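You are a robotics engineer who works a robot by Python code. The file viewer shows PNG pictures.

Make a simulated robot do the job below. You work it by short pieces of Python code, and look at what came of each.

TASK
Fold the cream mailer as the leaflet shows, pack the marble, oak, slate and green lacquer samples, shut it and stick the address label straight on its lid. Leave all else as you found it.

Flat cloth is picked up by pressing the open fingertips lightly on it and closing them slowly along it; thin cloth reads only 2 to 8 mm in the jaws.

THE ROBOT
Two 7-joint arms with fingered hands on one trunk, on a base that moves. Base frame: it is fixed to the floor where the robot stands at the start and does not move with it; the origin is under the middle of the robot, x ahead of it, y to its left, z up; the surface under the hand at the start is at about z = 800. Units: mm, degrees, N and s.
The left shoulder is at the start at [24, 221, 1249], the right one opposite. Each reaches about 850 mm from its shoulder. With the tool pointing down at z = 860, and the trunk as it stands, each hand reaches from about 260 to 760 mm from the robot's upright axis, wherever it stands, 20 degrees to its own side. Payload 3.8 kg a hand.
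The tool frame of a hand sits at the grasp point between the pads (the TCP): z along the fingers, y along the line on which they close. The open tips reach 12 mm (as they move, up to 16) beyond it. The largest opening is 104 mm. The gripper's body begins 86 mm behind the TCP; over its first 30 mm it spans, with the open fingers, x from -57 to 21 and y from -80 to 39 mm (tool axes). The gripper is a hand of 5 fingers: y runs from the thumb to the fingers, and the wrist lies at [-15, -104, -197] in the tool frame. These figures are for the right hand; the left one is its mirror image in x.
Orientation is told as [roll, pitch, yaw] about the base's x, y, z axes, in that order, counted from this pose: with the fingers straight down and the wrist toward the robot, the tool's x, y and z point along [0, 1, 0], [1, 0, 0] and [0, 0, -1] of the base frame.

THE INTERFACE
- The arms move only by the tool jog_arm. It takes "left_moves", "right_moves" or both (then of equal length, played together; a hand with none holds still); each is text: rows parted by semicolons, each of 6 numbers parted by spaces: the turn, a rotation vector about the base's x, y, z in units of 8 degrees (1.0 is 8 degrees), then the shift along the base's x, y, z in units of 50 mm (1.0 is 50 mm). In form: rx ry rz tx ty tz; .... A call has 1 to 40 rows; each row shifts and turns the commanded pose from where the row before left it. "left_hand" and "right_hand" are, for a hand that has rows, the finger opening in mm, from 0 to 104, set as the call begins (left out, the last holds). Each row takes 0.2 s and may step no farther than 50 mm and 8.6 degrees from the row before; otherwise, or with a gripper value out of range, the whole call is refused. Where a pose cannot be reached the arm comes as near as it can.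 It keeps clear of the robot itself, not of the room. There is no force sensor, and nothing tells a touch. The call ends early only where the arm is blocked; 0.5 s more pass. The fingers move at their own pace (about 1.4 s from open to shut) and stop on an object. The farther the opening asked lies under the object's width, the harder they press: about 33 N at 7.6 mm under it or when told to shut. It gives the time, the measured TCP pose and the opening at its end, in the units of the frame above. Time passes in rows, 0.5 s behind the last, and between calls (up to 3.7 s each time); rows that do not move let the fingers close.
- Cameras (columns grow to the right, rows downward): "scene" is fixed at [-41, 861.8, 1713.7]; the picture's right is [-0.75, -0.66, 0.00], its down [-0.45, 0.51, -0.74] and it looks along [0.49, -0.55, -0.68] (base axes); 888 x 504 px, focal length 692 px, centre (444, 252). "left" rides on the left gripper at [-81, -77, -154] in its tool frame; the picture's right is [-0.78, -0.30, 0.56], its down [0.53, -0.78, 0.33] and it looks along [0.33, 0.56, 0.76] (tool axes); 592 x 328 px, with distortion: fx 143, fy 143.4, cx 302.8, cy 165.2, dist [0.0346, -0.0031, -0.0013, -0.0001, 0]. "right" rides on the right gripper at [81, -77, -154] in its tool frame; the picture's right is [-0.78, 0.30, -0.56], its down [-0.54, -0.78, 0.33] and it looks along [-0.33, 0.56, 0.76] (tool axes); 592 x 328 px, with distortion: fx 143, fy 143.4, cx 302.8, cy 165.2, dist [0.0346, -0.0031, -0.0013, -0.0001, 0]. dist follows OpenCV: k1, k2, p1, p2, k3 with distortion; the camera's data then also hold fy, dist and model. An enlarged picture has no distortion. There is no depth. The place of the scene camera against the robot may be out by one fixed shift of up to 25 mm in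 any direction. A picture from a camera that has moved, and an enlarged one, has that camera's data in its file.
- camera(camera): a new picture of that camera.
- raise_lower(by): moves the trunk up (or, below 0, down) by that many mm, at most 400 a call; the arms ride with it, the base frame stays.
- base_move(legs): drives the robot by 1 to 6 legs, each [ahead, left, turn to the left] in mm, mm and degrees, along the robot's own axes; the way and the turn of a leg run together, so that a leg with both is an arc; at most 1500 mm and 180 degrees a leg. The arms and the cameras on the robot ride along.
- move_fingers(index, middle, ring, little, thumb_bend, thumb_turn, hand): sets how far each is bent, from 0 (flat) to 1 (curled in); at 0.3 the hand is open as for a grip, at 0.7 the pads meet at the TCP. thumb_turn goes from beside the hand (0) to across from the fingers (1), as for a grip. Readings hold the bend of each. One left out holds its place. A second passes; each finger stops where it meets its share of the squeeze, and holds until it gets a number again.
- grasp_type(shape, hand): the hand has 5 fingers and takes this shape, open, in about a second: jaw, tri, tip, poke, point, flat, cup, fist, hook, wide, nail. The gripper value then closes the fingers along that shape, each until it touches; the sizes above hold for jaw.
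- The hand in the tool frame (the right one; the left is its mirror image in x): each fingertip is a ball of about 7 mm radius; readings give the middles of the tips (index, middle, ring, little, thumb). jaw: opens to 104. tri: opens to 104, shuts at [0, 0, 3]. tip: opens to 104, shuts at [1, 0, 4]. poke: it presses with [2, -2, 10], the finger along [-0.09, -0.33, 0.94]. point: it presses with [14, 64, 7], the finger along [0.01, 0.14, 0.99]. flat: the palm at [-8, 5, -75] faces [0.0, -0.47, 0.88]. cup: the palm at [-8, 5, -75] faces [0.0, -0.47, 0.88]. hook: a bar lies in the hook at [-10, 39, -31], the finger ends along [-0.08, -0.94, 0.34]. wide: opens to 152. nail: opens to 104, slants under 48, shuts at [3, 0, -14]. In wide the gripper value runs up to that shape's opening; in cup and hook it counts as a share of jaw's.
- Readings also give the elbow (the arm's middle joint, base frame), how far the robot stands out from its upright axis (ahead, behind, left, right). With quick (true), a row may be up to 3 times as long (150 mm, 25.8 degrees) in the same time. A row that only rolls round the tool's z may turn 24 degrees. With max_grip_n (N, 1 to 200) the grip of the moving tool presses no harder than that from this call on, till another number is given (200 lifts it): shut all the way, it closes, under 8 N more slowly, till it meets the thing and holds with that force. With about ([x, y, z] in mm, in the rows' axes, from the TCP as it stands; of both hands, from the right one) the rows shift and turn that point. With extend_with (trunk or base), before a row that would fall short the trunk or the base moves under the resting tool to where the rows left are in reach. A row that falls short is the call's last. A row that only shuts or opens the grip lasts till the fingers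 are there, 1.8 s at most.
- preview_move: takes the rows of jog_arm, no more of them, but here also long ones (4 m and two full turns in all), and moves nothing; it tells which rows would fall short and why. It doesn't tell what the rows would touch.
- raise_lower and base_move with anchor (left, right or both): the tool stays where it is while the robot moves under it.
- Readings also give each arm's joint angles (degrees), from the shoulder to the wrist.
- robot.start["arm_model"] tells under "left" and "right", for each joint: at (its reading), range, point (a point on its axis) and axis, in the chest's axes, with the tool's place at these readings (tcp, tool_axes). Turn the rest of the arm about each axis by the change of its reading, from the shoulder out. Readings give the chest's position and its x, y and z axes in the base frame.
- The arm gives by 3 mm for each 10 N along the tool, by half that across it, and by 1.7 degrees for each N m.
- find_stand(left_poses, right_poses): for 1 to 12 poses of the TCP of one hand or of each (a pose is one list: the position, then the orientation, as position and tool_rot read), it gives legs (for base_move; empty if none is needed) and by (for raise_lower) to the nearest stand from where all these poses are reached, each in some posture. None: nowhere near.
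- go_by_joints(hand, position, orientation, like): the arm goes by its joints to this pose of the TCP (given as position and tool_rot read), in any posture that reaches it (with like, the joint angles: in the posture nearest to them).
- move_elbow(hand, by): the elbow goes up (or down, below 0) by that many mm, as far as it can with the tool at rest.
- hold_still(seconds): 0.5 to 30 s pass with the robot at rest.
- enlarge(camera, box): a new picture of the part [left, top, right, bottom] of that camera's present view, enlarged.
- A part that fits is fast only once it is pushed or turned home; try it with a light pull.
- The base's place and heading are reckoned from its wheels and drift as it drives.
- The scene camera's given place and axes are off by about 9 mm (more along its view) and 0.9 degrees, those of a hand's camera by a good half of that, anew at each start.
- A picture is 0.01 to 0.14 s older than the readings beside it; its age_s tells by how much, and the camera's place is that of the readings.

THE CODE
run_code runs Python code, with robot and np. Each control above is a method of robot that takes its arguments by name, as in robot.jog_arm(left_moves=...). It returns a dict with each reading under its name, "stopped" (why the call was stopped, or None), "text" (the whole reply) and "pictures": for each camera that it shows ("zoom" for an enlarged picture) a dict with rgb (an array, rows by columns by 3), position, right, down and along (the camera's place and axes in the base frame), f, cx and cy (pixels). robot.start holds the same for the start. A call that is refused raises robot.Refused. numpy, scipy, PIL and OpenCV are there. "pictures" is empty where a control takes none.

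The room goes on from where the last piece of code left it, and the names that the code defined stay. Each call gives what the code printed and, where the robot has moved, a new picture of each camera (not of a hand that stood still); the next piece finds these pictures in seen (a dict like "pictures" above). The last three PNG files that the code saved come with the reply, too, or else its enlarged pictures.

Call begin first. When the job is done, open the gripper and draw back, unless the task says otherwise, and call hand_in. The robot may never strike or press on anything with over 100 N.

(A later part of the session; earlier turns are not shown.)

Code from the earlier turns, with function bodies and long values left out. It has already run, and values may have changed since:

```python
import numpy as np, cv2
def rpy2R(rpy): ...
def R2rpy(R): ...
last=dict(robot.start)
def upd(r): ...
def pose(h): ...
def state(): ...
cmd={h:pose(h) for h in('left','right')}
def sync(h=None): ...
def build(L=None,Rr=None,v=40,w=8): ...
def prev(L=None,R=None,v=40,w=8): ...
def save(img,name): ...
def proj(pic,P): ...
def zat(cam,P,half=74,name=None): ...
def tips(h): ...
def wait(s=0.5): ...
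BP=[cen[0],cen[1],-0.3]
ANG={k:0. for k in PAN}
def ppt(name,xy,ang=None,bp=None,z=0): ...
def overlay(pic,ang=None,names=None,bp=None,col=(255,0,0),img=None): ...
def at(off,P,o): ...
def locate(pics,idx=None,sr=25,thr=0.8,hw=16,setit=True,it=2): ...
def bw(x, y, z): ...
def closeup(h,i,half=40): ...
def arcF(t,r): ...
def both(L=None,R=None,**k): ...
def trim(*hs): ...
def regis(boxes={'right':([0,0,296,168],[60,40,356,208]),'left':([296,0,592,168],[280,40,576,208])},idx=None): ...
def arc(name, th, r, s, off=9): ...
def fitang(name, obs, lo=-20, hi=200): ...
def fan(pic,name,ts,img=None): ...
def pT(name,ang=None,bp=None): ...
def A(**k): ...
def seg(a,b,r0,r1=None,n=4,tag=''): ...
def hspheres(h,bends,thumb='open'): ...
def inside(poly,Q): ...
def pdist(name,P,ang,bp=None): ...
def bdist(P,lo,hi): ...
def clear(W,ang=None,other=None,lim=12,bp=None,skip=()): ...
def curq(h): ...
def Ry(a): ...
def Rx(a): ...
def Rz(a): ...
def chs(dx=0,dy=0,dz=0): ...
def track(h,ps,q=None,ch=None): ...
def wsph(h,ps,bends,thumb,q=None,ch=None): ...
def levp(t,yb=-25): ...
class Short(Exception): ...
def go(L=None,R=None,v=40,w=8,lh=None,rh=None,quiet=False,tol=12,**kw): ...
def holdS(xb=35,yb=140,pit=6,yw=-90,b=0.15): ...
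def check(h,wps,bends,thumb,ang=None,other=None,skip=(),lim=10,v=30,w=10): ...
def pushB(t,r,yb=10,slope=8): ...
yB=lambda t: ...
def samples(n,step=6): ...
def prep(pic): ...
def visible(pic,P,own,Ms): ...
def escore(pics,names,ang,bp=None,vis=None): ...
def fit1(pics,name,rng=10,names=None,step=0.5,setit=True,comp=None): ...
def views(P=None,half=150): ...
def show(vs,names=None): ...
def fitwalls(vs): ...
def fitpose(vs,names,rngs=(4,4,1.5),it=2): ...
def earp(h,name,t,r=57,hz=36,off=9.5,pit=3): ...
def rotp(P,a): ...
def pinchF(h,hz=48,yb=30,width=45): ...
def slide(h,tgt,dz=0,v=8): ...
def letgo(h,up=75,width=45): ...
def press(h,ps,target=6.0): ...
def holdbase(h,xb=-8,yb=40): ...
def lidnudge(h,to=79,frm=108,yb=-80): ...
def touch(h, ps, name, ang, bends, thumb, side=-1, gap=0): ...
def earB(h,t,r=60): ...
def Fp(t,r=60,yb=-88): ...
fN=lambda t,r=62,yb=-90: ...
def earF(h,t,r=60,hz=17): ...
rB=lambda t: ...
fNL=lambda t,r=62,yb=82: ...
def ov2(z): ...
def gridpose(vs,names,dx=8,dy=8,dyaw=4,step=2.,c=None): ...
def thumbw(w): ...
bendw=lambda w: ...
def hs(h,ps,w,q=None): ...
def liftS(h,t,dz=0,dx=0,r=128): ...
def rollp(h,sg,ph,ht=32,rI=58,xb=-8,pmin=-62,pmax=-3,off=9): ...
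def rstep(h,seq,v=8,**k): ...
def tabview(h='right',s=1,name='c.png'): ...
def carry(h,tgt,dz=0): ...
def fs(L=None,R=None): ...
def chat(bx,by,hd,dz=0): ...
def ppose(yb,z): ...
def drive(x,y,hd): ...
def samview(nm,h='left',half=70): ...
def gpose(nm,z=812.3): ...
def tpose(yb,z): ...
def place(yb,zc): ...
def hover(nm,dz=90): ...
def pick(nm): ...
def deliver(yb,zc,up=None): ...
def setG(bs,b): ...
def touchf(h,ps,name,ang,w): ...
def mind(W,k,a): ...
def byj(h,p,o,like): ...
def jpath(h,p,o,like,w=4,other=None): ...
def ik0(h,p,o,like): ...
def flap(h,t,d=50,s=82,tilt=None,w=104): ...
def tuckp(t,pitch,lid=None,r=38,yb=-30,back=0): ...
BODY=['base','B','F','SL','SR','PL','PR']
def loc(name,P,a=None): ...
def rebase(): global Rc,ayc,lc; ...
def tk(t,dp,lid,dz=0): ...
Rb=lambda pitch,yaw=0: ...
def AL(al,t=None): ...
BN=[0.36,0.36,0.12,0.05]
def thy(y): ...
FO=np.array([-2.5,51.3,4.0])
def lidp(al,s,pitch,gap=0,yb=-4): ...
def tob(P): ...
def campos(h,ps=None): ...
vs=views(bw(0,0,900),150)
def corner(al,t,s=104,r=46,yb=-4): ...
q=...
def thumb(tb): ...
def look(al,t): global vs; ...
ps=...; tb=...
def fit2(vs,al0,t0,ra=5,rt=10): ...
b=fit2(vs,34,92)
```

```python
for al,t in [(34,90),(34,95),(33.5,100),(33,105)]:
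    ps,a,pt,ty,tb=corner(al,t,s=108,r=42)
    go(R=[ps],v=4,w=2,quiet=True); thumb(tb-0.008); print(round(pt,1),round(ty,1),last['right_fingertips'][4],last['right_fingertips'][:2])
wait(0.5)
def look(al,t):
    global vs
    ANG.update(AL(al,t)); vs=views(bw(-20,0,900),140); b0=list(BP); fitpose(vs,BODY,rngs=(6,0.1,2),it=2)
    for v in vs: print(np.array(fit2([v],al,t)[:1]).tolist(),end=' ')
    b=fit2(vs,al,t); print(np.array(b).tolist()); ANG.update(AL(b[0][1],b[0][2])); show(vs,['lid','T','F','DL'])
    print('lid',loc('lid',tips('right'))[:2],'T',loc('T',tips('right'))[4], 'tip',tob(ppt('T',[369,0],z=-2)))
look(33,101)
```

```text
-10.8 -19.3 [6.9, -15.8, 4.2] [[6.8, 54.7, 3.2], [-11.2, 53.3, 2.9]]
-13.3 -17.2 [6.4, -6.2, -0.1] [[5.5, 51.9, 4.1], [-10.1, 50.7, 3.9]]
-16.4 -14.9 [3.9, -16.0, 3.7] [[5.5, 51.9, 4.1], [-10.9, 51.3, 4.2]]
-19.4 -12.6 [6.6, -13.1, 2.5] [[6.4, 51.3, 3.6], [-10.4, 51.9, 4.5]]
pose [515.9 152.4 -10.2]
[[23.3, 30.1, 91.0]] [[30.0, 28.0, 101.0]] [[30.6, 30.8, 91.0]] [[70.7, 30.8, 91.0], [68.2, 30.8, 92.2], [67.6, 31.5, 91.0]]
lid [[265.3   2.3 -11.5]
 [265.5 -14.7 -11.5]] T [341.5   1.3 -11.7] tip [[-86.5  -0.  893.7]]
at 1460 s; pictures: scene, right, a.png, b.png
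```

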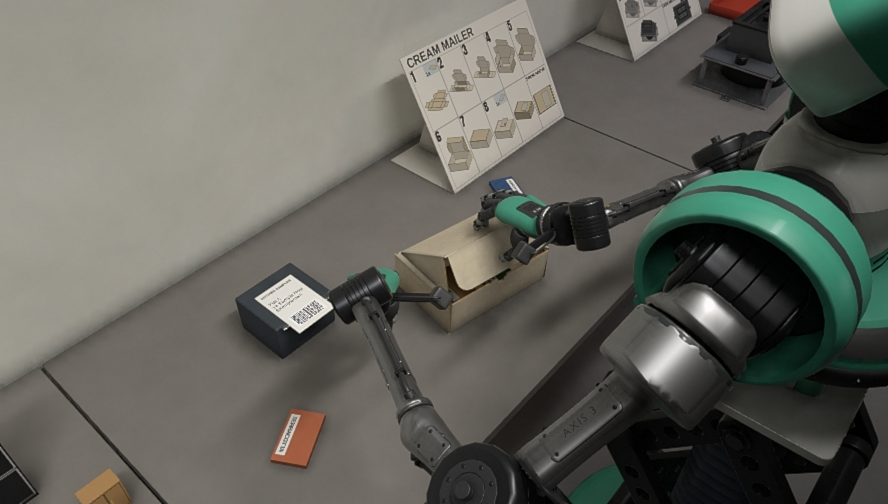

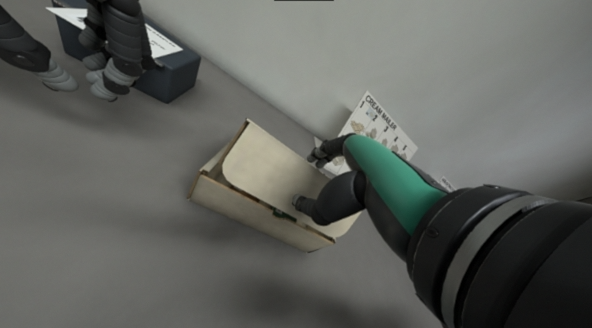

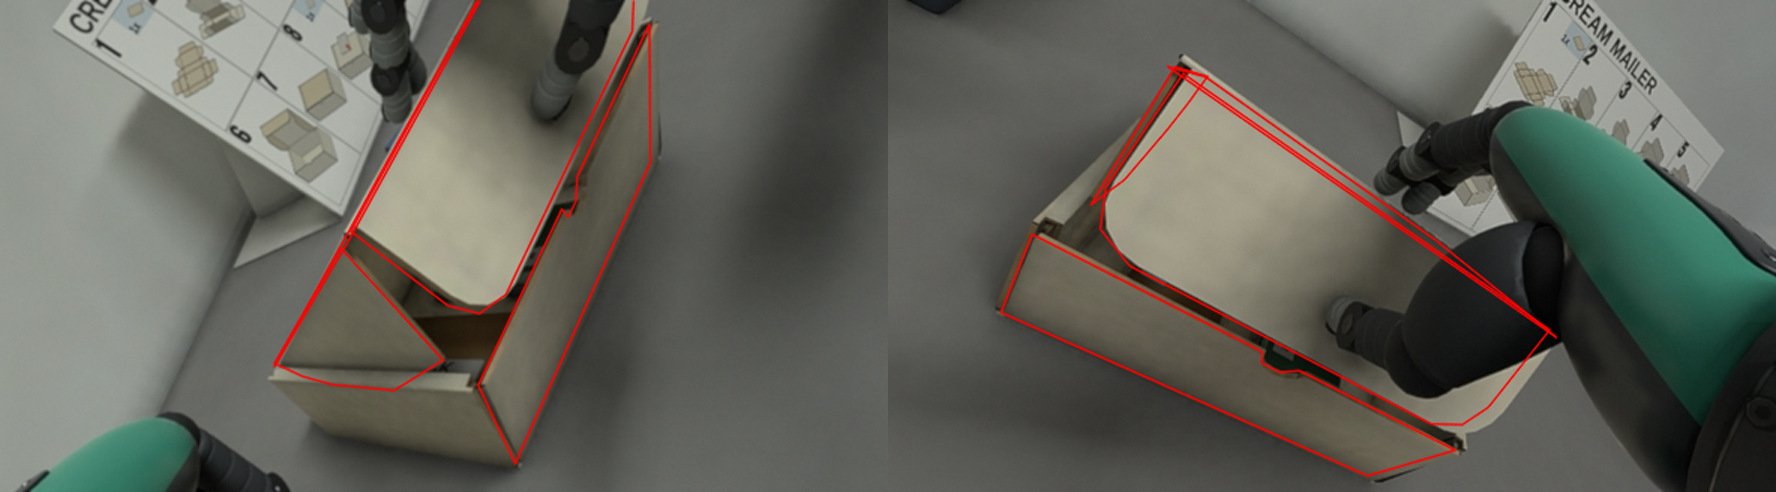

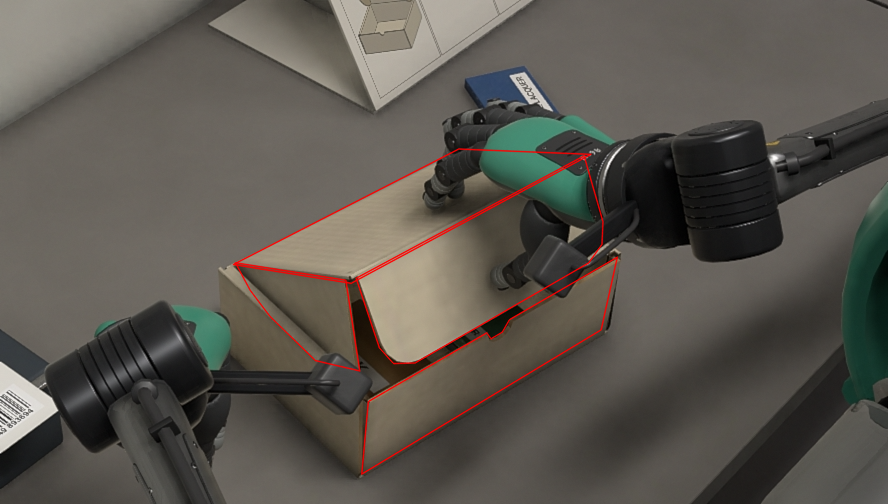

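```python
ANG.update(AL(31,91))
othR=lambda ty=-13: wsph('right',pose('right'),BN,thy(ty),curq('right'))
def backstop(yaw,pitch,yb,z=848,gap=0,roll=0):
    R=Rz(BP[2]+yaw)@rpy2R([roll,pitch,0]); p=bw(130,yb,z)
    for _ in range(4):
        W=hs('left',(p,R),4); d,n,P=mind(W,'B',ANG); p=p-Rz(BP[2])@np.array([d-gap,0,0])
    return (p,R),n,tob(P)[0]
for yaw,pitch in [(-60,-10),(-70,-15),(-80,-15),(-80,-30),(-90,-25)]:
    ps,n,P=backstop(yaw,pitch,-5)
    wp=[(np.array([520,380,960.]),None),(bw(125,150,960),ps[1]),(ps[0]+Rz(BP[2])@[25,10,70],ps[1]),(ps[0]+Rz(BP[2])@[12,0,0],ps[1]),ps]
    tr=track('left',build(wp,None)['left']); q,e,m=tr[-1]
    print(yaw,pitch,ps[0],n,P,q,round(e,1),round(min(x[2] for x in tr)),clear(hs('left',ps,4,q),other=othR(),lim=25))
```

```text
-60 -10 [618.2 129.  848. ] thb [ 86.9  22.8 879.7] [ 56.2   2.2 -48.8  33.6  83.1 -51.5 -67.1] 0.0 16 B:thb 0, lid:thb 0, T:cam 21, ARM cam-idx 13
-70 -15 [614.9 129.6 848. ] thenar [ 85.5  33.6 886.6] [ 59.9  -3.9 -35.9  17.5  84.6 -60.8 -89.5] 8.1 12 B:thenar 0, lid:thenar 0, T:cam 16, DL:cam 20, ARM fore-cam 14
-80 -15 [608.6 130.7 848. ] thb [ 87.3  29.9 876.7] [ 59.9  -3.  -39.6  19.2  86.8 -68.4 -94.3] 30.5 12 B:thb 0, lid:thb 0, T:cam 24, DL:cam 19, ARM fore-cam 15
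-80 -30 [613.7 129.8 848. ] thenar [ 89.6  44.3 874.4] [  55.4   -1.6  -27.6   19.2   91.8  -73.4 -104.3] 49.7 17 B:thenar 0, lid:thenar 0, SL:wrist 23, PL:wrist 23, IL:wrist 23, DL:cam 2, ARM fore-cam 17
-90 -25 [605.8 131.2 848. ] idx [ 85.3 -20.9 877.9] [  58.1   -1.5  -35.3   19.2   91.   -79.4 -104.7] 65.0 16 B:idx 0, lid:idx 0, DL:cam 20, ARM fore-cam 19
at 1460 s; pictures: none, as the robot has not moved
```

```python
for al,t in [(31,91),(31.5,96),(32,101),(32,105)]:
    ps,a,pt,ty,tb=corner(al,t,s=114.5,r=42); print(al,t,ps[0],round(pt,1),round(ty,1),round(tb,3),tob(ppt('T',[369,0],a,z=-2))[0])
print(cmd['right'][0],R2rpy(cmd['right'][1]),pose('right')[0],last['right_bend'])
Fw=cmd['right'][0]+cmd['right'][1]@FO; pt=-19.4
for tb,dp in [(0.675,-1.3),(0.69,-1.3),(0.705,-1.3)]:
    thumb(tb); pt+=dp
    go(R=[at(FO,Fw,Rb(pt))],quiet=True); print(last['right_fingertips'][4],last['right_fingertips'][:2],pose('right')[0]-cmd['right'][0])
wait(0.5); look(32,99)
```

```text
31 91 [449.5 162.9 930.5] -18.3 -14.5 0.652 [-86.4   0.  894.3]
31.5 96 [450.6 162.7 929.3] -20.7 -12.6 0.666 [-81.   -0.  892.8]
32 101 [451.8 162.5 928.1] -23.0 -10.6 0.681 [-75.4   0.  891.7]
32 105 [452.5 162.3 926.2] -25.4 -8.9 0.693 [-70.8  -0.  890.1]
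[452.2 161.6 929.3] [  0.  -19.4 -10.2] [450.4 160.3 930.9] [0.36, 0.36, 0.12, 0.05, 0.63, 0.98]
[1.9, -33.2, 5.3] [[5.7, 51.3, 3.5], [-11.4, 50.8, 3.3]] [-1.8 -2.8  2.2]
[4.3, -3.3, 2.4] [[6.2, 53.6, 3.8], [-11.0, 52.1, 4.5]] [-2.9 -2.7  2.1]
[2.4, -16.8, 6.1] [[6.2, 53.1, 3.5], [-11.4, 52.7, 3.7]] [-1.9 -3.5  2.2]
pose [524.1 152.3 -10.3]
[[29.9, 29.8, 92.8]] [[26.1, 31.9, 89.0]] [[28.6, 30.5, 92.8]] [[68.2, 30.5, 92.8], [67.6, 29.8, 95.2], [67.3, 30.5, 94.0]]
lid [[272.2  -0.4  -9.1]
 [272.4 -19.   -8.1]] T [339.7  -4.5  -9.3] tip [[-84.7   0.  891.8]]
at 1467 s; pictures: scene, right, a.png, b.png
```

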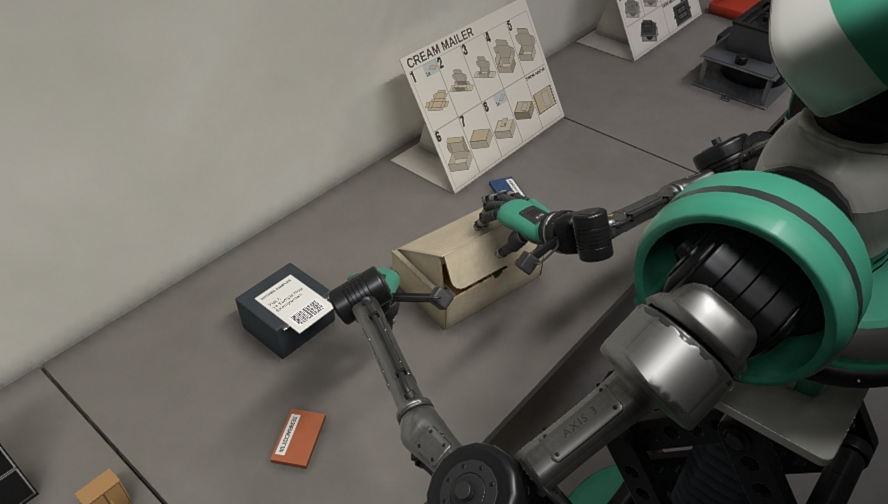

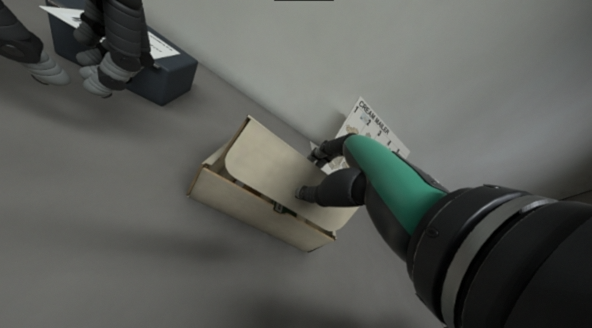

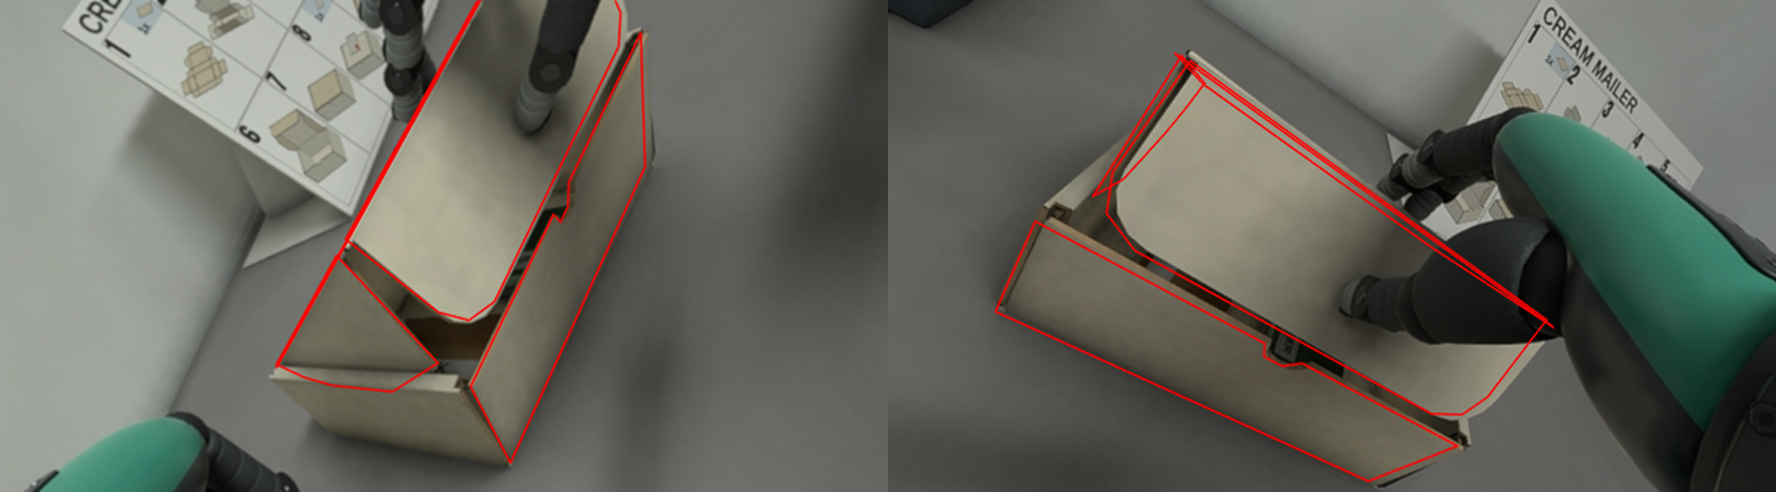

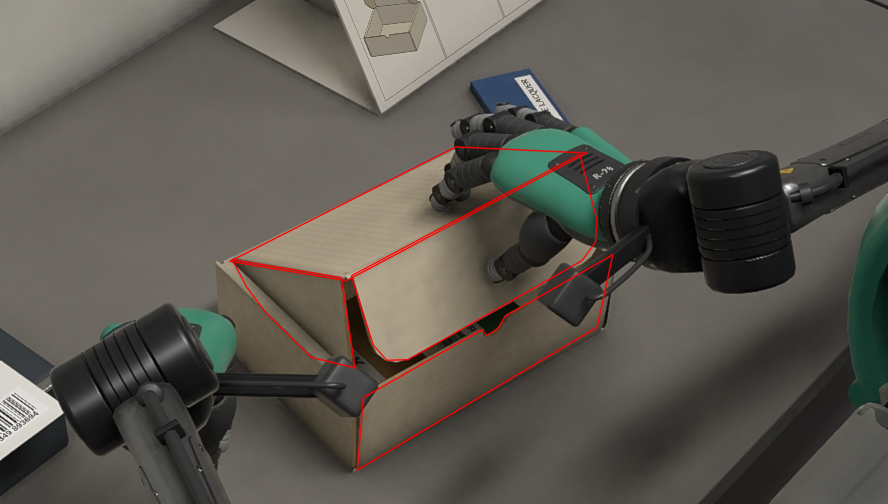

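```python
for i in range(4):
    wait(0.5); print(last['right_fingertips'][4],last['right_bend'],last['right_grip_width'])
```

```text
[2.8, -6.4, 4.6] [0.35, 0.35, 0.12, 0.05, 0.74, 1.0] 43.9
[3.6, -5.2, 3.8] [0.35, 0.35, 0.12, 0.05, 0.74, 1.0] 42.2
[3.0, -6.0, 3.4] [0.37, 0.37, 0.12, 0.05, 0.74, 1.0] 40.0
[2.3, -5.6, 4.1] [0.35, 0.35, 0.12, 0.05, 0.75, 1.0] 42.5
at 1469 s; pictures: scene
```

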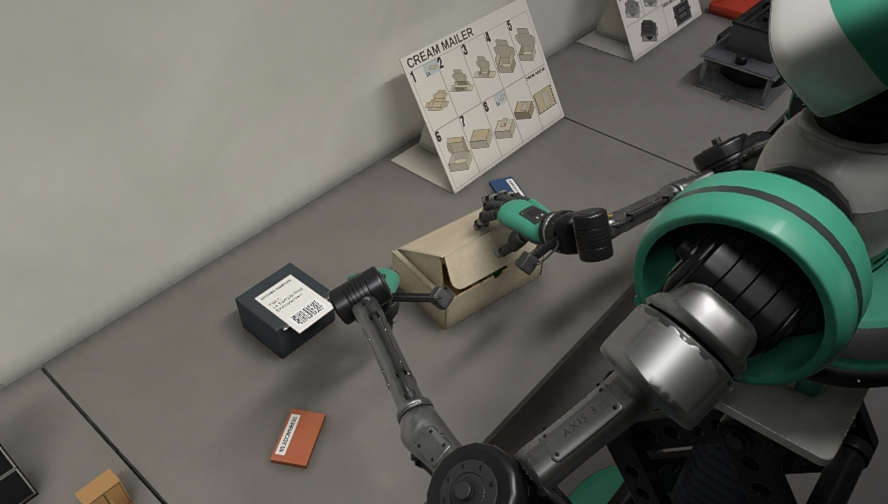

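```python
thumb(0.45); wait(0.8)
look(31,72)
def sh(ps,d): return (ps[0]-np.array([d[0],d[1],0.]),ps[1])
psR=corner(31,104,s=115,r=44)[0]; psR2=corner(22,102,s=115,r=44)[0]
for d in [(60,0),(70,-50),(80,-90)]:
    qR=track('right',[sh(cmd['right'],d)])[0]; qR1=track('right',[sh(psR,d)],qR[0])[0]
    print(d,'R',qR[0],round(qR[2]),qR1[0],round(qR1[2]))
    oth=wsph('right',sh(psR,d),BN,thy(-12),qR1[0])
    for yaw,pitch in [(-60,-10),(-70,-15),(-80,-15),(-80,-5)]:
        ps,n,P=backstop(yaw,pitch,-12)
        wp=[(np.array([520,380,960.]),None),(bw(125,150,960),ps[1]),(ps[0]+Rz(BP[2])@[25,10,70],ps[1]),(ps[0]+Rz(BP[2])@[12,0,0],ps[1]),ps]
        tr=track('left',[sh(x,d) for x in build(wp,None)['left']]); q,e,m=tr[-1]
        b=list(BP); b[0]-=d[0]; b[1]-=d[1]
        print('   ',yaw,pitch,n,P,q,round(e,1),round(min(x[2] for x in tr)),clear(hs('left',sh(ps,d),4,q),AL(31,104),other=oth,lim=25,bp=b))
```

```text
pose [524.1 152.3 -10.9]
[[22.7, 29.5, 74.5]] [[25.3, 30.2, 72.0]] [[28.9, 30.2, 74.5]] [[72.7, 30.2, 72.0], [72.2, 30.2, 73.2], [71.6, 30.2, 74.5]]
lid [[272.2  -2.7  -9.2]
 [271.7 -19.1  -9.8]] T [375.8 -12.5  -7.8] tip [[-104.2   -0.   906.5]]
(60, 0) R [ 19.6  19.2 -70.4 119.7 -36.9 -95.8  74.7] 19 [  8.6  14.3 -63.2 117.  -49.6 -87.1  70. ] 27
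    -60 -10 thb [ 86.9  15.8 879.7] [ 47.3  13.4 -54.3  60.1  77.4 -49.3 -51.2] 0.0 30 B:thb 0, lid:thb 0, T:cam 21, ARM cam-idx 9
    -70 -15 thenar [ 85.5  26.6 886.6] [ 47.1   9.9 -47.6  51.5  86.6 -56.9 -71.9] 0.0 30 B:thenar 0, lid:thenar 0, T:cam 16, DL:cam 24, ARM cam-idx 36
    -80 -15 thb [ 87.3  22.9 876.7] [ 51.7   5.6 -47.2  40.5  90.7 -65.6 -84.5] 0.0 25 B:thb 0, lid:thb 0, T:cam 24, DL:cam 20, ARM fore-cam 48
    -80 -5 thb [ 86.9  13.2 871.7] [ 55.4   6.8 -57.2  44.9  86.6 -63.8 -73.4] 0.0 26 B:thb 0, lid:thb 0, ARM cam-idx 41
(70, -50) R [ 18.3   9.2 -72.  112.6 -41.8 -97.1  73.3] 18 [  7.6   4.8 -65.3 109.7 -55.  -87.8  69.3] 27
    -60 -10 thb [ 86.9  15.8 879.7] [ 42.8  20.3 -49.5  67.4  77.9 -52.5 -53.2] 0.0 32 B:thb 0, lid:thb 0, T:cam 21, ARM cam-idx 9
    -70 -15 thenar [ 85.5  26.6 886.6] [ 42.8  16.8 -43.8  59.1  86.7 -60.3 -72.4] 0.0 32 B:thenar 0, lid:thenar 0, T:cam 16, DL:cam 24, ARM fore-cam 35
    -80 -15 thb [ 87.3  22.9 876.7] [ 47.4  13.8 -45.2  50.1  91.3 -68.4 -83.5] 0.0 27 B:thb 0, lid:thb 0, T:cam 24, DL:cam 20, ARM fore-cam 34
    -80 -5 thb [ 86.9  13.2 871.7] [ 51.7  15.7 -55.3  54.9  87.1 -65.9 -72.9] 0.0 30 B:thb 0, lid:thb 0, ARM cam-idx 41
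(80, -90) R [ 17.7   1.6 -73.6 106.  -45.  -97.9  73.4] 17 [  7.7  -2.1 -67.6 103.1 -58.2 -88.9  70.4] 21
    -60 -10 thb [ 86.9  15.8 879.7] [ 39.2  25.5 -45.9  72.1  79.4 -54.6 -55.4] 0.0 34 B:thb 0, lid:thb 0, T:cam 21, ARM cam-idx 9
    -70 -15 thenar [ 85.5  26.6 886.6] [ 39.5  21.9 -40.8  64.   88.  -62.7 -73.6] 0.0 33 B:thenar 0, lid:thenar 0, T:cam 16, DL:cam 24, ARM fore-cam 23
    -80 -15 thb [ 87.3  22.9 876.7] [ 44.4  19.7 -43.4  55.9  92.6 -70.4 -83.9] 0.0 25 B:thb 0, lid:thb 0, T:cam 24, DL:cam 20, ARM fore-cam 23
    -80 -5 thb [ 86.9  13.2 871.7] [ 49.   22.3 -53.9  61.1  88.5 -67.4 -73.5] 0.0 28 B:thb 0, lid:thb 0, ARM fore-cam 38
at 1472 s; pictures: scene, right, a.png, b.png
```

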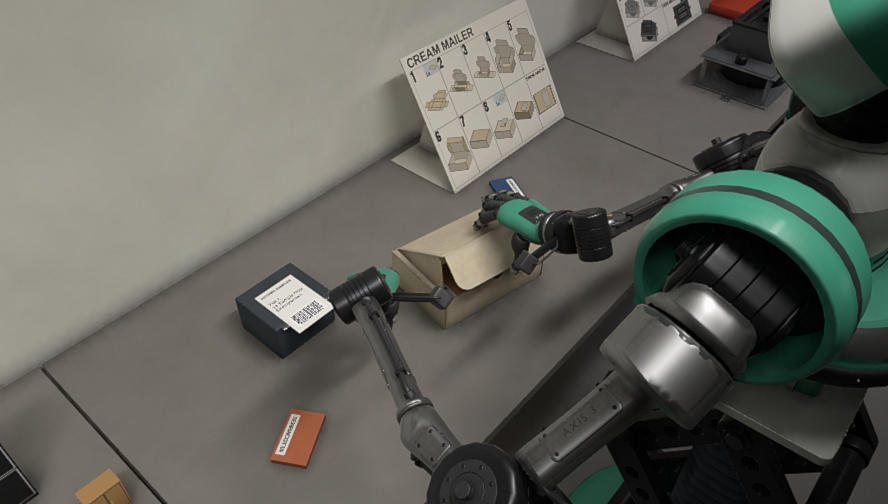

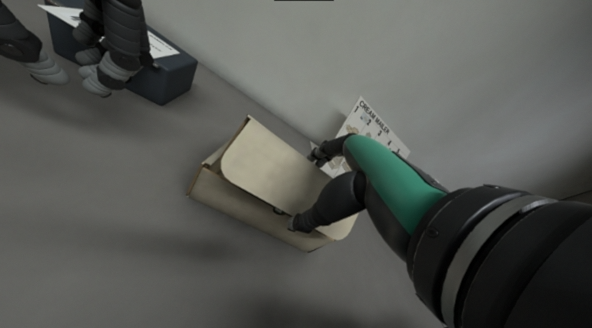

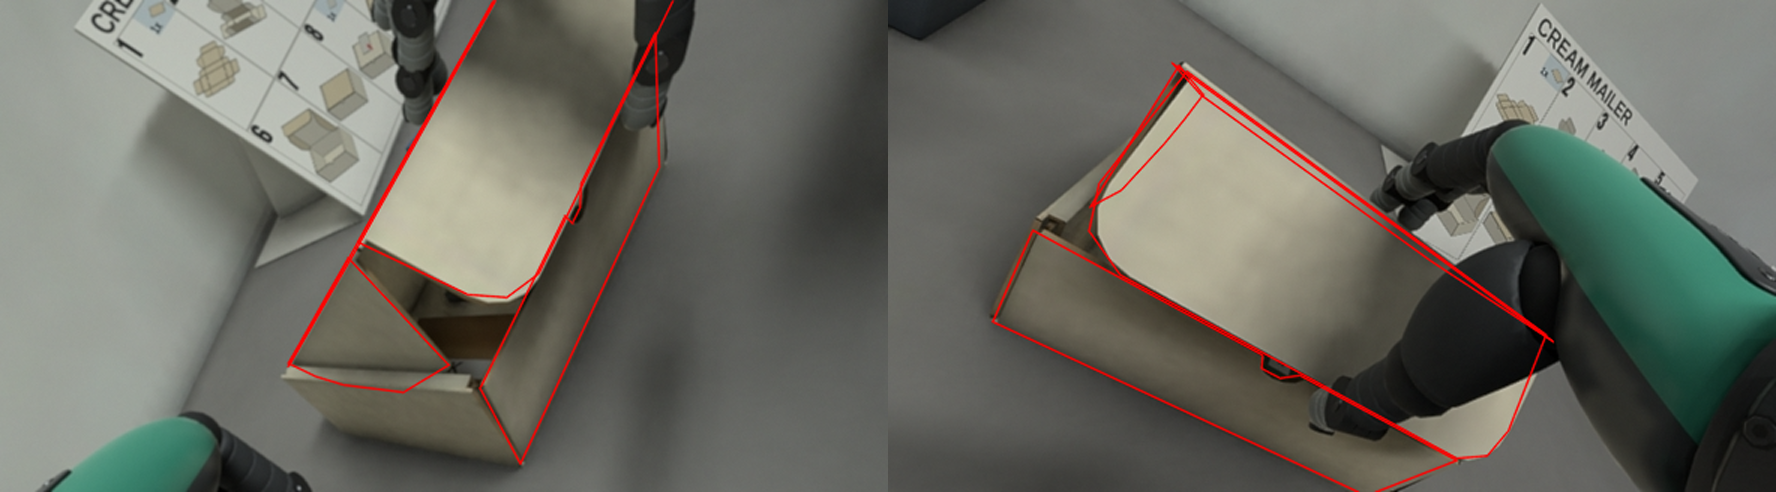

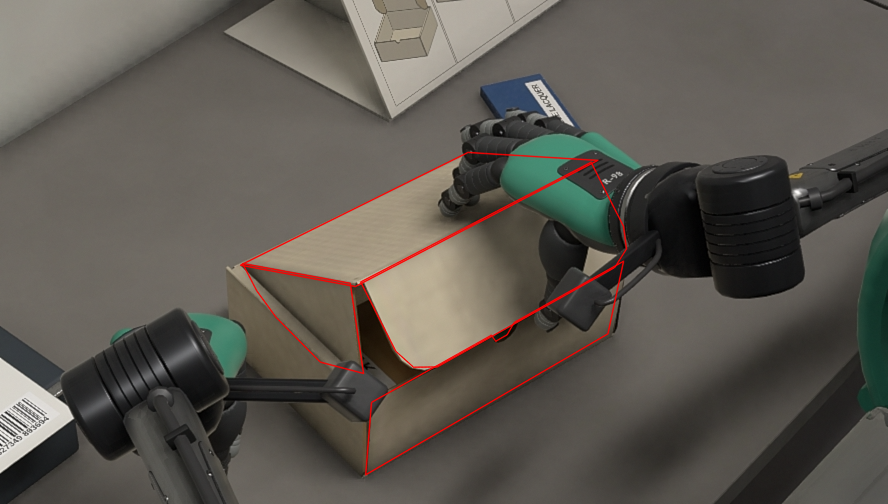

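```python
go(L=[(np.array([480,385,985.]),rpy2R([0,-5,-60]))],quiet=True)
pR0=pose('right')[0].copy(); cR0=cmd['right']
r=upd(robot.base_move(legs=[[65.,0.,0.]],anchor='right')); sync('left'); sync('right'); print(r['stopped'])
wait(0.5); state(); print(pose('right')[0]-pR0, last['stands out'])
ANG.update(AL(30,72)); vs=views(bw(-20,0,900),140)
for v in vs:
    b0=list(BP); fitpose([v],BODY,rngs=(6,3,1.5),it=2); BP[:]=b0
show(vs)
```

```text
None
left [546.9, 385.5, 986.8] [0.0, -5.3, -59.8] w 3.1 jaw J [28.4, 59.6, -27.7, 105.4, 88.4, -63.4, -36.9] el [196.8, 623.8, 1137.9]
right [451.5, 159.3, 927.2] [-0.5, -23.1, -10.3] w 82.7 fingers J [33.8, 22.7, -82.6, 120.9, -26.6, -103.8, 85.2] el [257.9, -149.6, 1030.7]
t 1476.0 base [81.2, 158.0, 0.3] chest [64.7, 155.9, 1270.0] stopped None
[ 0.7  3.  -0.6] [528.0, 349.0, 544.0, 365.0]
pose [523.4 151.3 -10.9]
pose [527.1 149.5 -11.3]
pose [524.5 151.3 -10.9]
at 1476 s; pictures: scene, left, a.png, b.png
```

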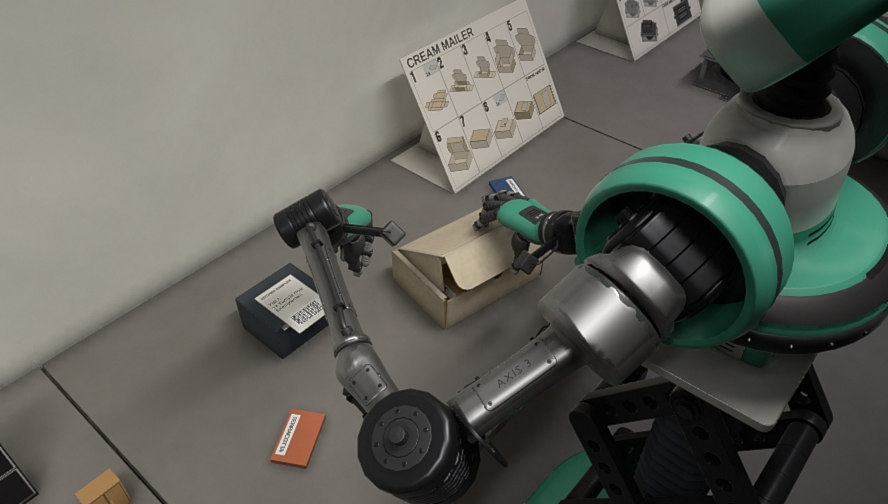

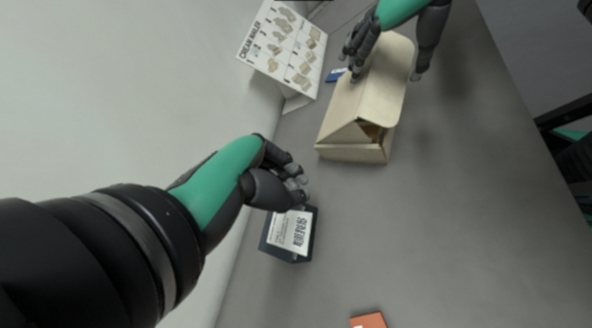

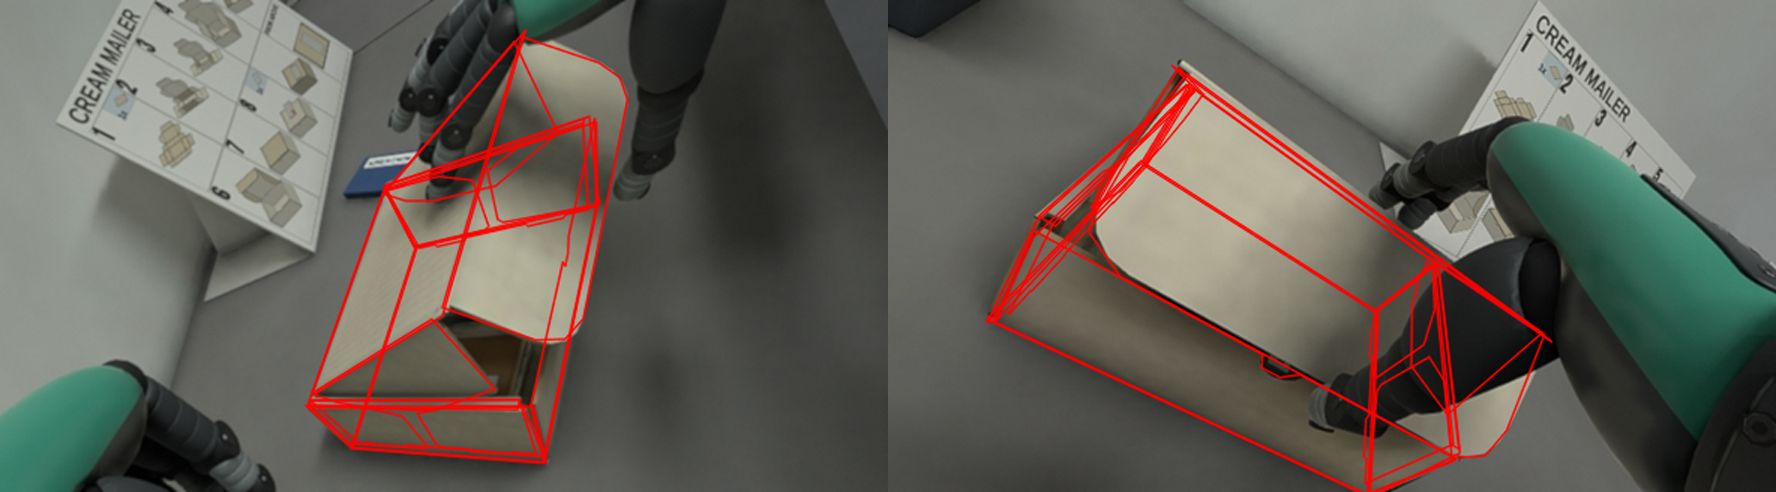

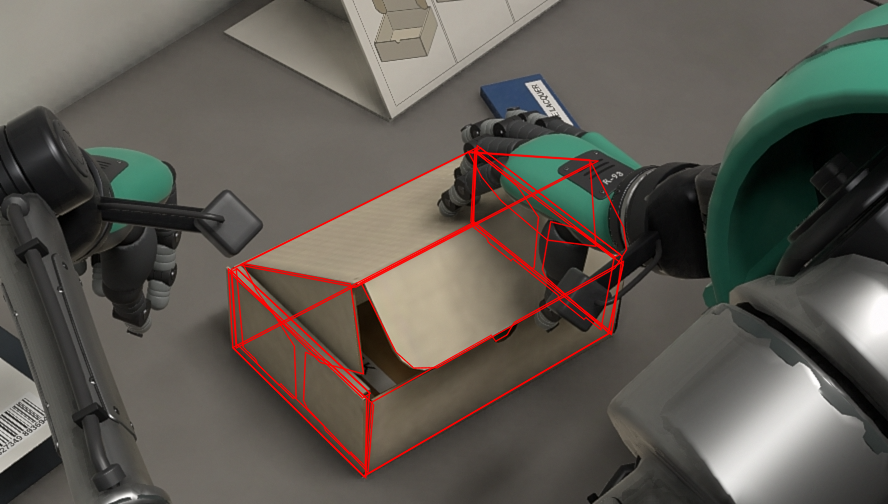

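```python
BP[:]=[524.5,151.2,-10.9]
ps,n,P=backstop(-80,-5,-12); psB=ps; ex=Rz(BP[2])@np.array([1.,0,0]); ey=Rz(BP[2])@np.array([0,1.,0])
wpB=[(bw(125,150,975),rpy2R([0,-5,-80])),(bw(120,30,940),ps[1]),(ps[0]+ex*18+[0,0,40],ps[1]),(ps[0]+ex*14,ps[1])]
print(ps[0],n,P)
check('left',wpB+[ps],bendw(4),thumbw(4),other=othR(-41),lim=14)
print(track('left',build(wpB,None)['left'])[-1])
try:
    prev(L=wpB)
except Exception as e: print(e)
```

```text
[613.3 121.9 848. ] thb [ 86.9  13.2 871.7]
   15 / 17 [627.1 119.2 848. ] B:thb 13, lid:thb 13
   16 / 17 [613.3 121.9 848. ] B:thb 0, lid:thb 0
(array([ 57.5,   3.8, -57.1,  38.7,  87.6, -63.9, -76.2]), np.float64(3.4216187869530014e-13), np.float64(26.76282028031206))
every row is in reach
left fingertips at the last pose, as now bent (base frame): [[621.0, 109.0, 845.0], [638.0, 109.0, 845.0], [654.0, 108.0, 849.0], [669.0, 108.0, 861.0], [628.0, 129.0, 844.0]]
at 1476 s; pictures: scene
```

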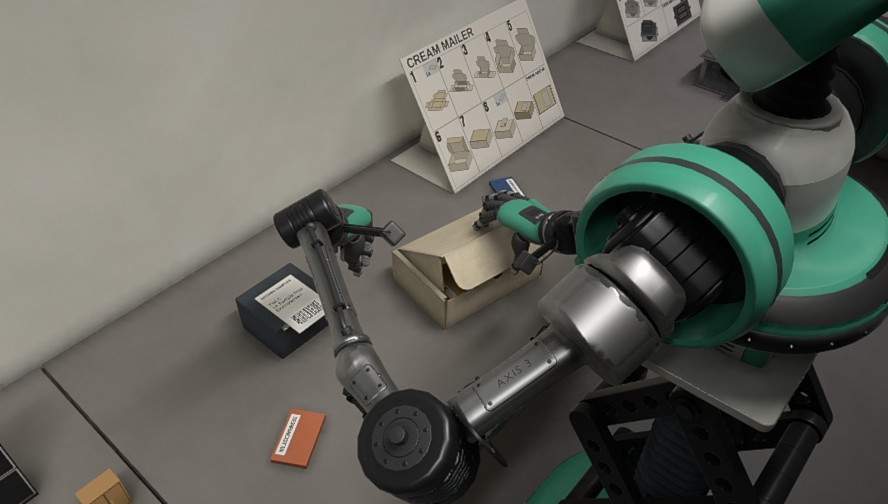

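```python
go(L=wpB[:1],quiet=True); go(L=wpB[1:],v=25,quiet=True); trim('left')
go(L=[(psB[0]+ex*4,psB[1])],v=5,quiet=True); wait(0.5); state(); print(pose('left')[0]-cmd['left'][0])
v=zat('left',bw(78,0,870),half=90); v2=zat('scene',bw(50,0,900),half=110)
save(cv2.resize(overlay(v,None,['B','lid']),None,fx=1.5,fy=1.5,interpolation=cv2.INTER_CUBIC),'a.png'); save(v2['rgb'],'b.png')
```

```text
left [617.5, 122.8, 849.7] [0.0, -4.9, -91.3] w 3.1 jaw J [53.3, 5.3, -50.7, 45.5, 80.2, -66.7, -73.4] el [343.6, 381.8, 1099.9]
right [451.7, 159.4, 927.2] [-0.5, -23.1, -10.3] w 81.0 fingers J [33.9, 22.7, -82.5, 121.0, -26.6, -103.9, 85.1] el [258.3, -151.8, 1029.0]
t 1482.8 base [81.2, 158.0, 0.3] chest [64.9, 155.8, 1269.6] stopped None
[0.3 1.7 1.7]
at 1483 s; pictures: scene, left, a.png, b.png
```

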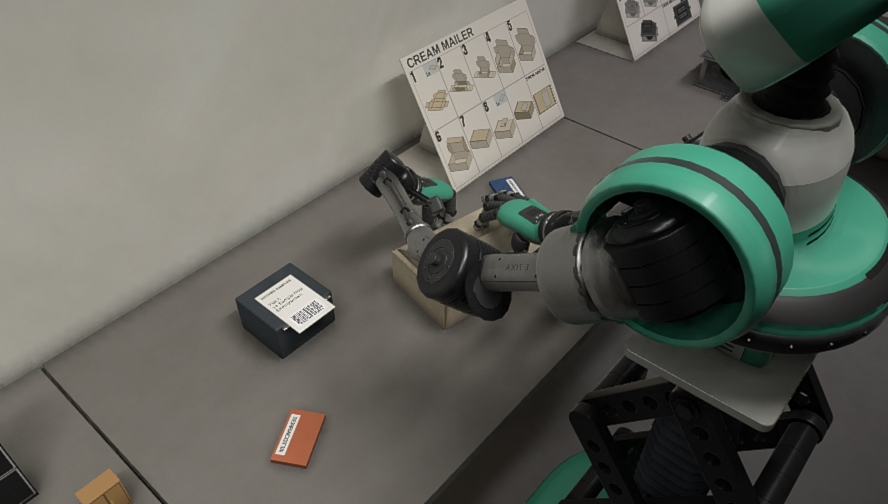

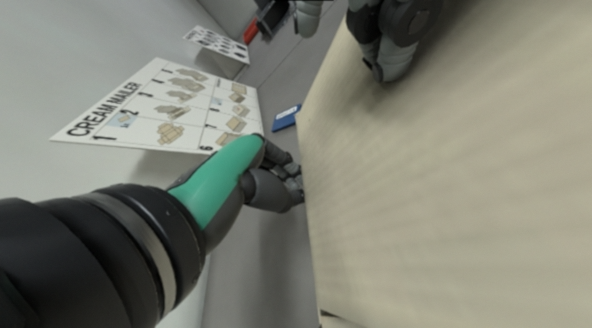

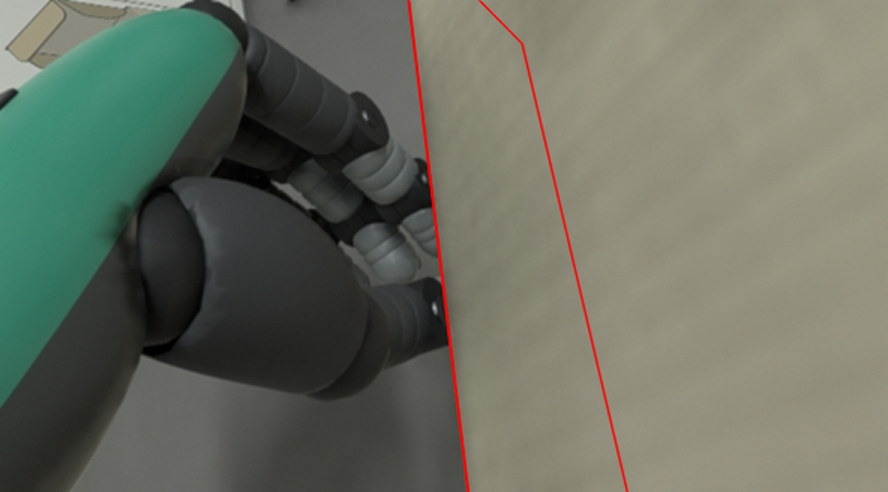

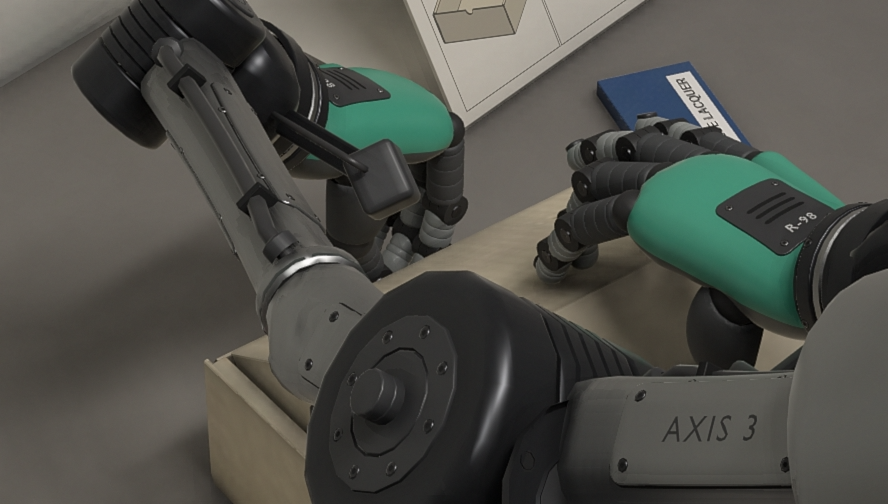

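```python
def hinge_dx():
    v=zat('left',bw(78,0,870),half=90); s=[]; ds=np.arange(-10,10.1,0.5); g=cv2.GaussianBlur(v['rgb'].astype('f4').sum(2),(0,0),1.0); gx=cv2.Sobel(g,cv2.CV_32F,1,0)
    for d in ds:
        P=ppt('lid',[[151,y] for y in np.linspace(20,75,25)],z=0)+ex*d; uv=proj(v,P); ok=(uv[:,1]>1)&(uv[:,1]<g.shape[0]-2)
        u=uv[ok].astype('f4'); s.append(cv2.remap(gx,u[:,0:1],u[:,1:2],1).mean())
    return ds[int(np.argmax(s))]
print(hinge_dx())
for d in (1,-2):
    go(L=[(psB[0]+ex*d,psB[1])],v=3,quiet=True); print(d,hinge_dx(),pose('left')[0]-cmd['left'][0])
print('lid',loc('lid',tips('right'))[:2])
```

```text
0.0
1 -1.0 [1.7 1.3 3.1]
-2 -2.0 [1.3 1.9 0.6]
lid [[272.5   0.2  -8.7]
 [272.4 -16.   -8.1]]
at 1484 s; pictures: scene, left, 2395_zoom.png, 2399_zoom.png, 2403_zoom.png
```

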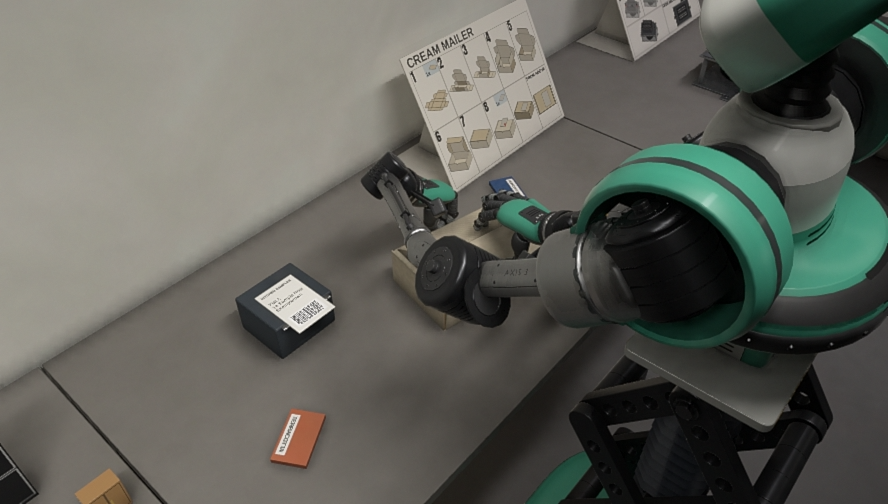

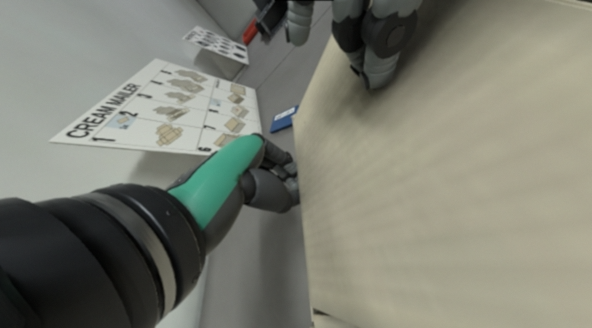

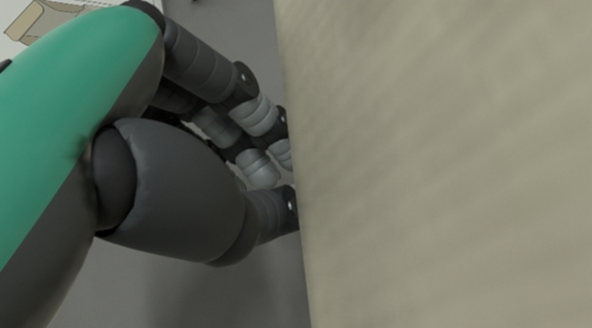

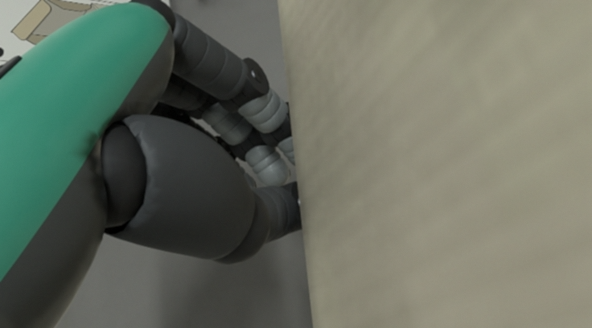

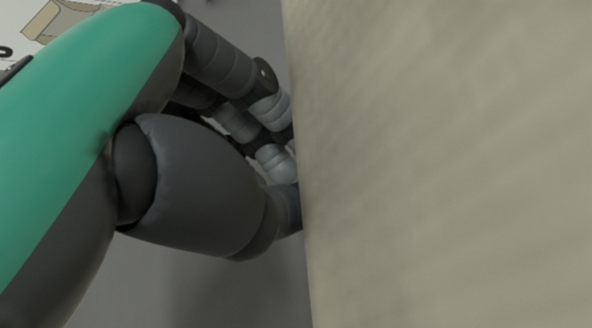

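```python
BP[0]-=1.5
from scipy.optimize import brentq
def cornerD(al,t,ty,r=46):
    s=brentq(lambda s: corner(al,t,s=s,r=r)[3]-ty,70,146)
    return corner(al,t,s=s,r=r)+(s,)
othL=hs('left',pose('left'),4,curq('left')); q=curq('right')
for al,t in [(34,82),(34,88),(34,94),(33.5,100),(33,105),(28,106),(22,103)]:
    ps,a,pt,ty,tb,s=cornerD(al,t,-15); q,e,m=track('right',[ps],q)[0]
    print(al,t,ps[0],round(pt,1),round(s,1),round(tb,3),round(m),'tip',tob(ppt('T',[369,0],a,z=-2))[0][[0,2]],clear(wsph('right',ps,BN,thy(ty),q),a,other=othL,lim=8))
ps,a,pt,ty,tb,s=cornerD(34,82,-15)
go(R=[ps],v=4,w=3,quiet=True); trim('right'); thumb(tb); wait(1.5); print(last['right_fingertips'], hinge_dx())
def lookR(al,t):
    global vs
    ANG.update(AL(al,t)); v=zat('right',bw(-70,20,890),half=110); vs=[v]
    fitpose(vs,['F','SL','PL'],rngs=(4,0.1,2),it=2); b=fit2(vs,al,t); print(np.array(b).tolist()); ANG.update(AL(b[0][1],b[0][2]))
    save(np.hstack([cv2.resize(x,None,fx=1.5,fy=1.5,interpolation=cv2.INTER_CUBIC) for x in (v['rgb'],overlay(v,None,['lid','T','F','DL']))]),'a.png')
    print('lid',loc('lid',tips('right'))[:2],'T',loc('T',tips('right'))[4], 'tip',tob(ppt('T',[369,0],z=-2)))
lookR(34,82)
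```

```text
34 82 [452.8 163.2 940.8] -17.9 123.5 0.648 15 tip [-93.8 909.5] lid:midT -0, T:thbT 0
34 88 [455.6 162.6 937.5] -19.8 120.6 0.648 22 tip [-88.2 904.9] lid:idxT -0, T:thbT 0
34 94 [458.9 162.  934.4] -21.0 116.9 0.648 23 tip [-82.2 900.9] lid:idxT -0, T:thbT 0
33.5 100 [462.2 161.4 930.3] -22.0 112.5 0.648 24 tip [-76.  896.2] lid:idxT -0, T:thbT -0
33 105 [465.2 160.8 927. ] -22.2 108.2 0.648 25 tip [-70.6 892.6] lid:idxT -0, T:thbT -0
28 106 [462.2 161.4 914.6] -27.1 107.3 0.648 27 tip [-70.2 879.5] lid:idxT -0, T:thbT -0
22 103 [456.7 162.4 900.8] -33.4 110.0 0.648 31 tip [-73.3 864.6] F:thbT 7, lid:idxT -0, T:thbT -0
[[5.0, 52.3, 3.9], [-11.2, 51.8, 3.2], [-30.9, 84.5, -10.7], [-51.9, 73.6, -32.4], [2.3, -18.3, 4.9]] -0.5
pose [524.  151.2 -10. ]
[[23.5, 31.8, 73.2], [23.4, 31.8, 74.5], [23.0, 32.5, 83.2]]
lid [[274.5   2.9 -12.5]
 [275.6 -13.3 -12.3]] T [346.7   1.5  -7.6] tip [[-102.4    0.   910.4]]
at 1490 s; pictures: scene, right, a.png
```

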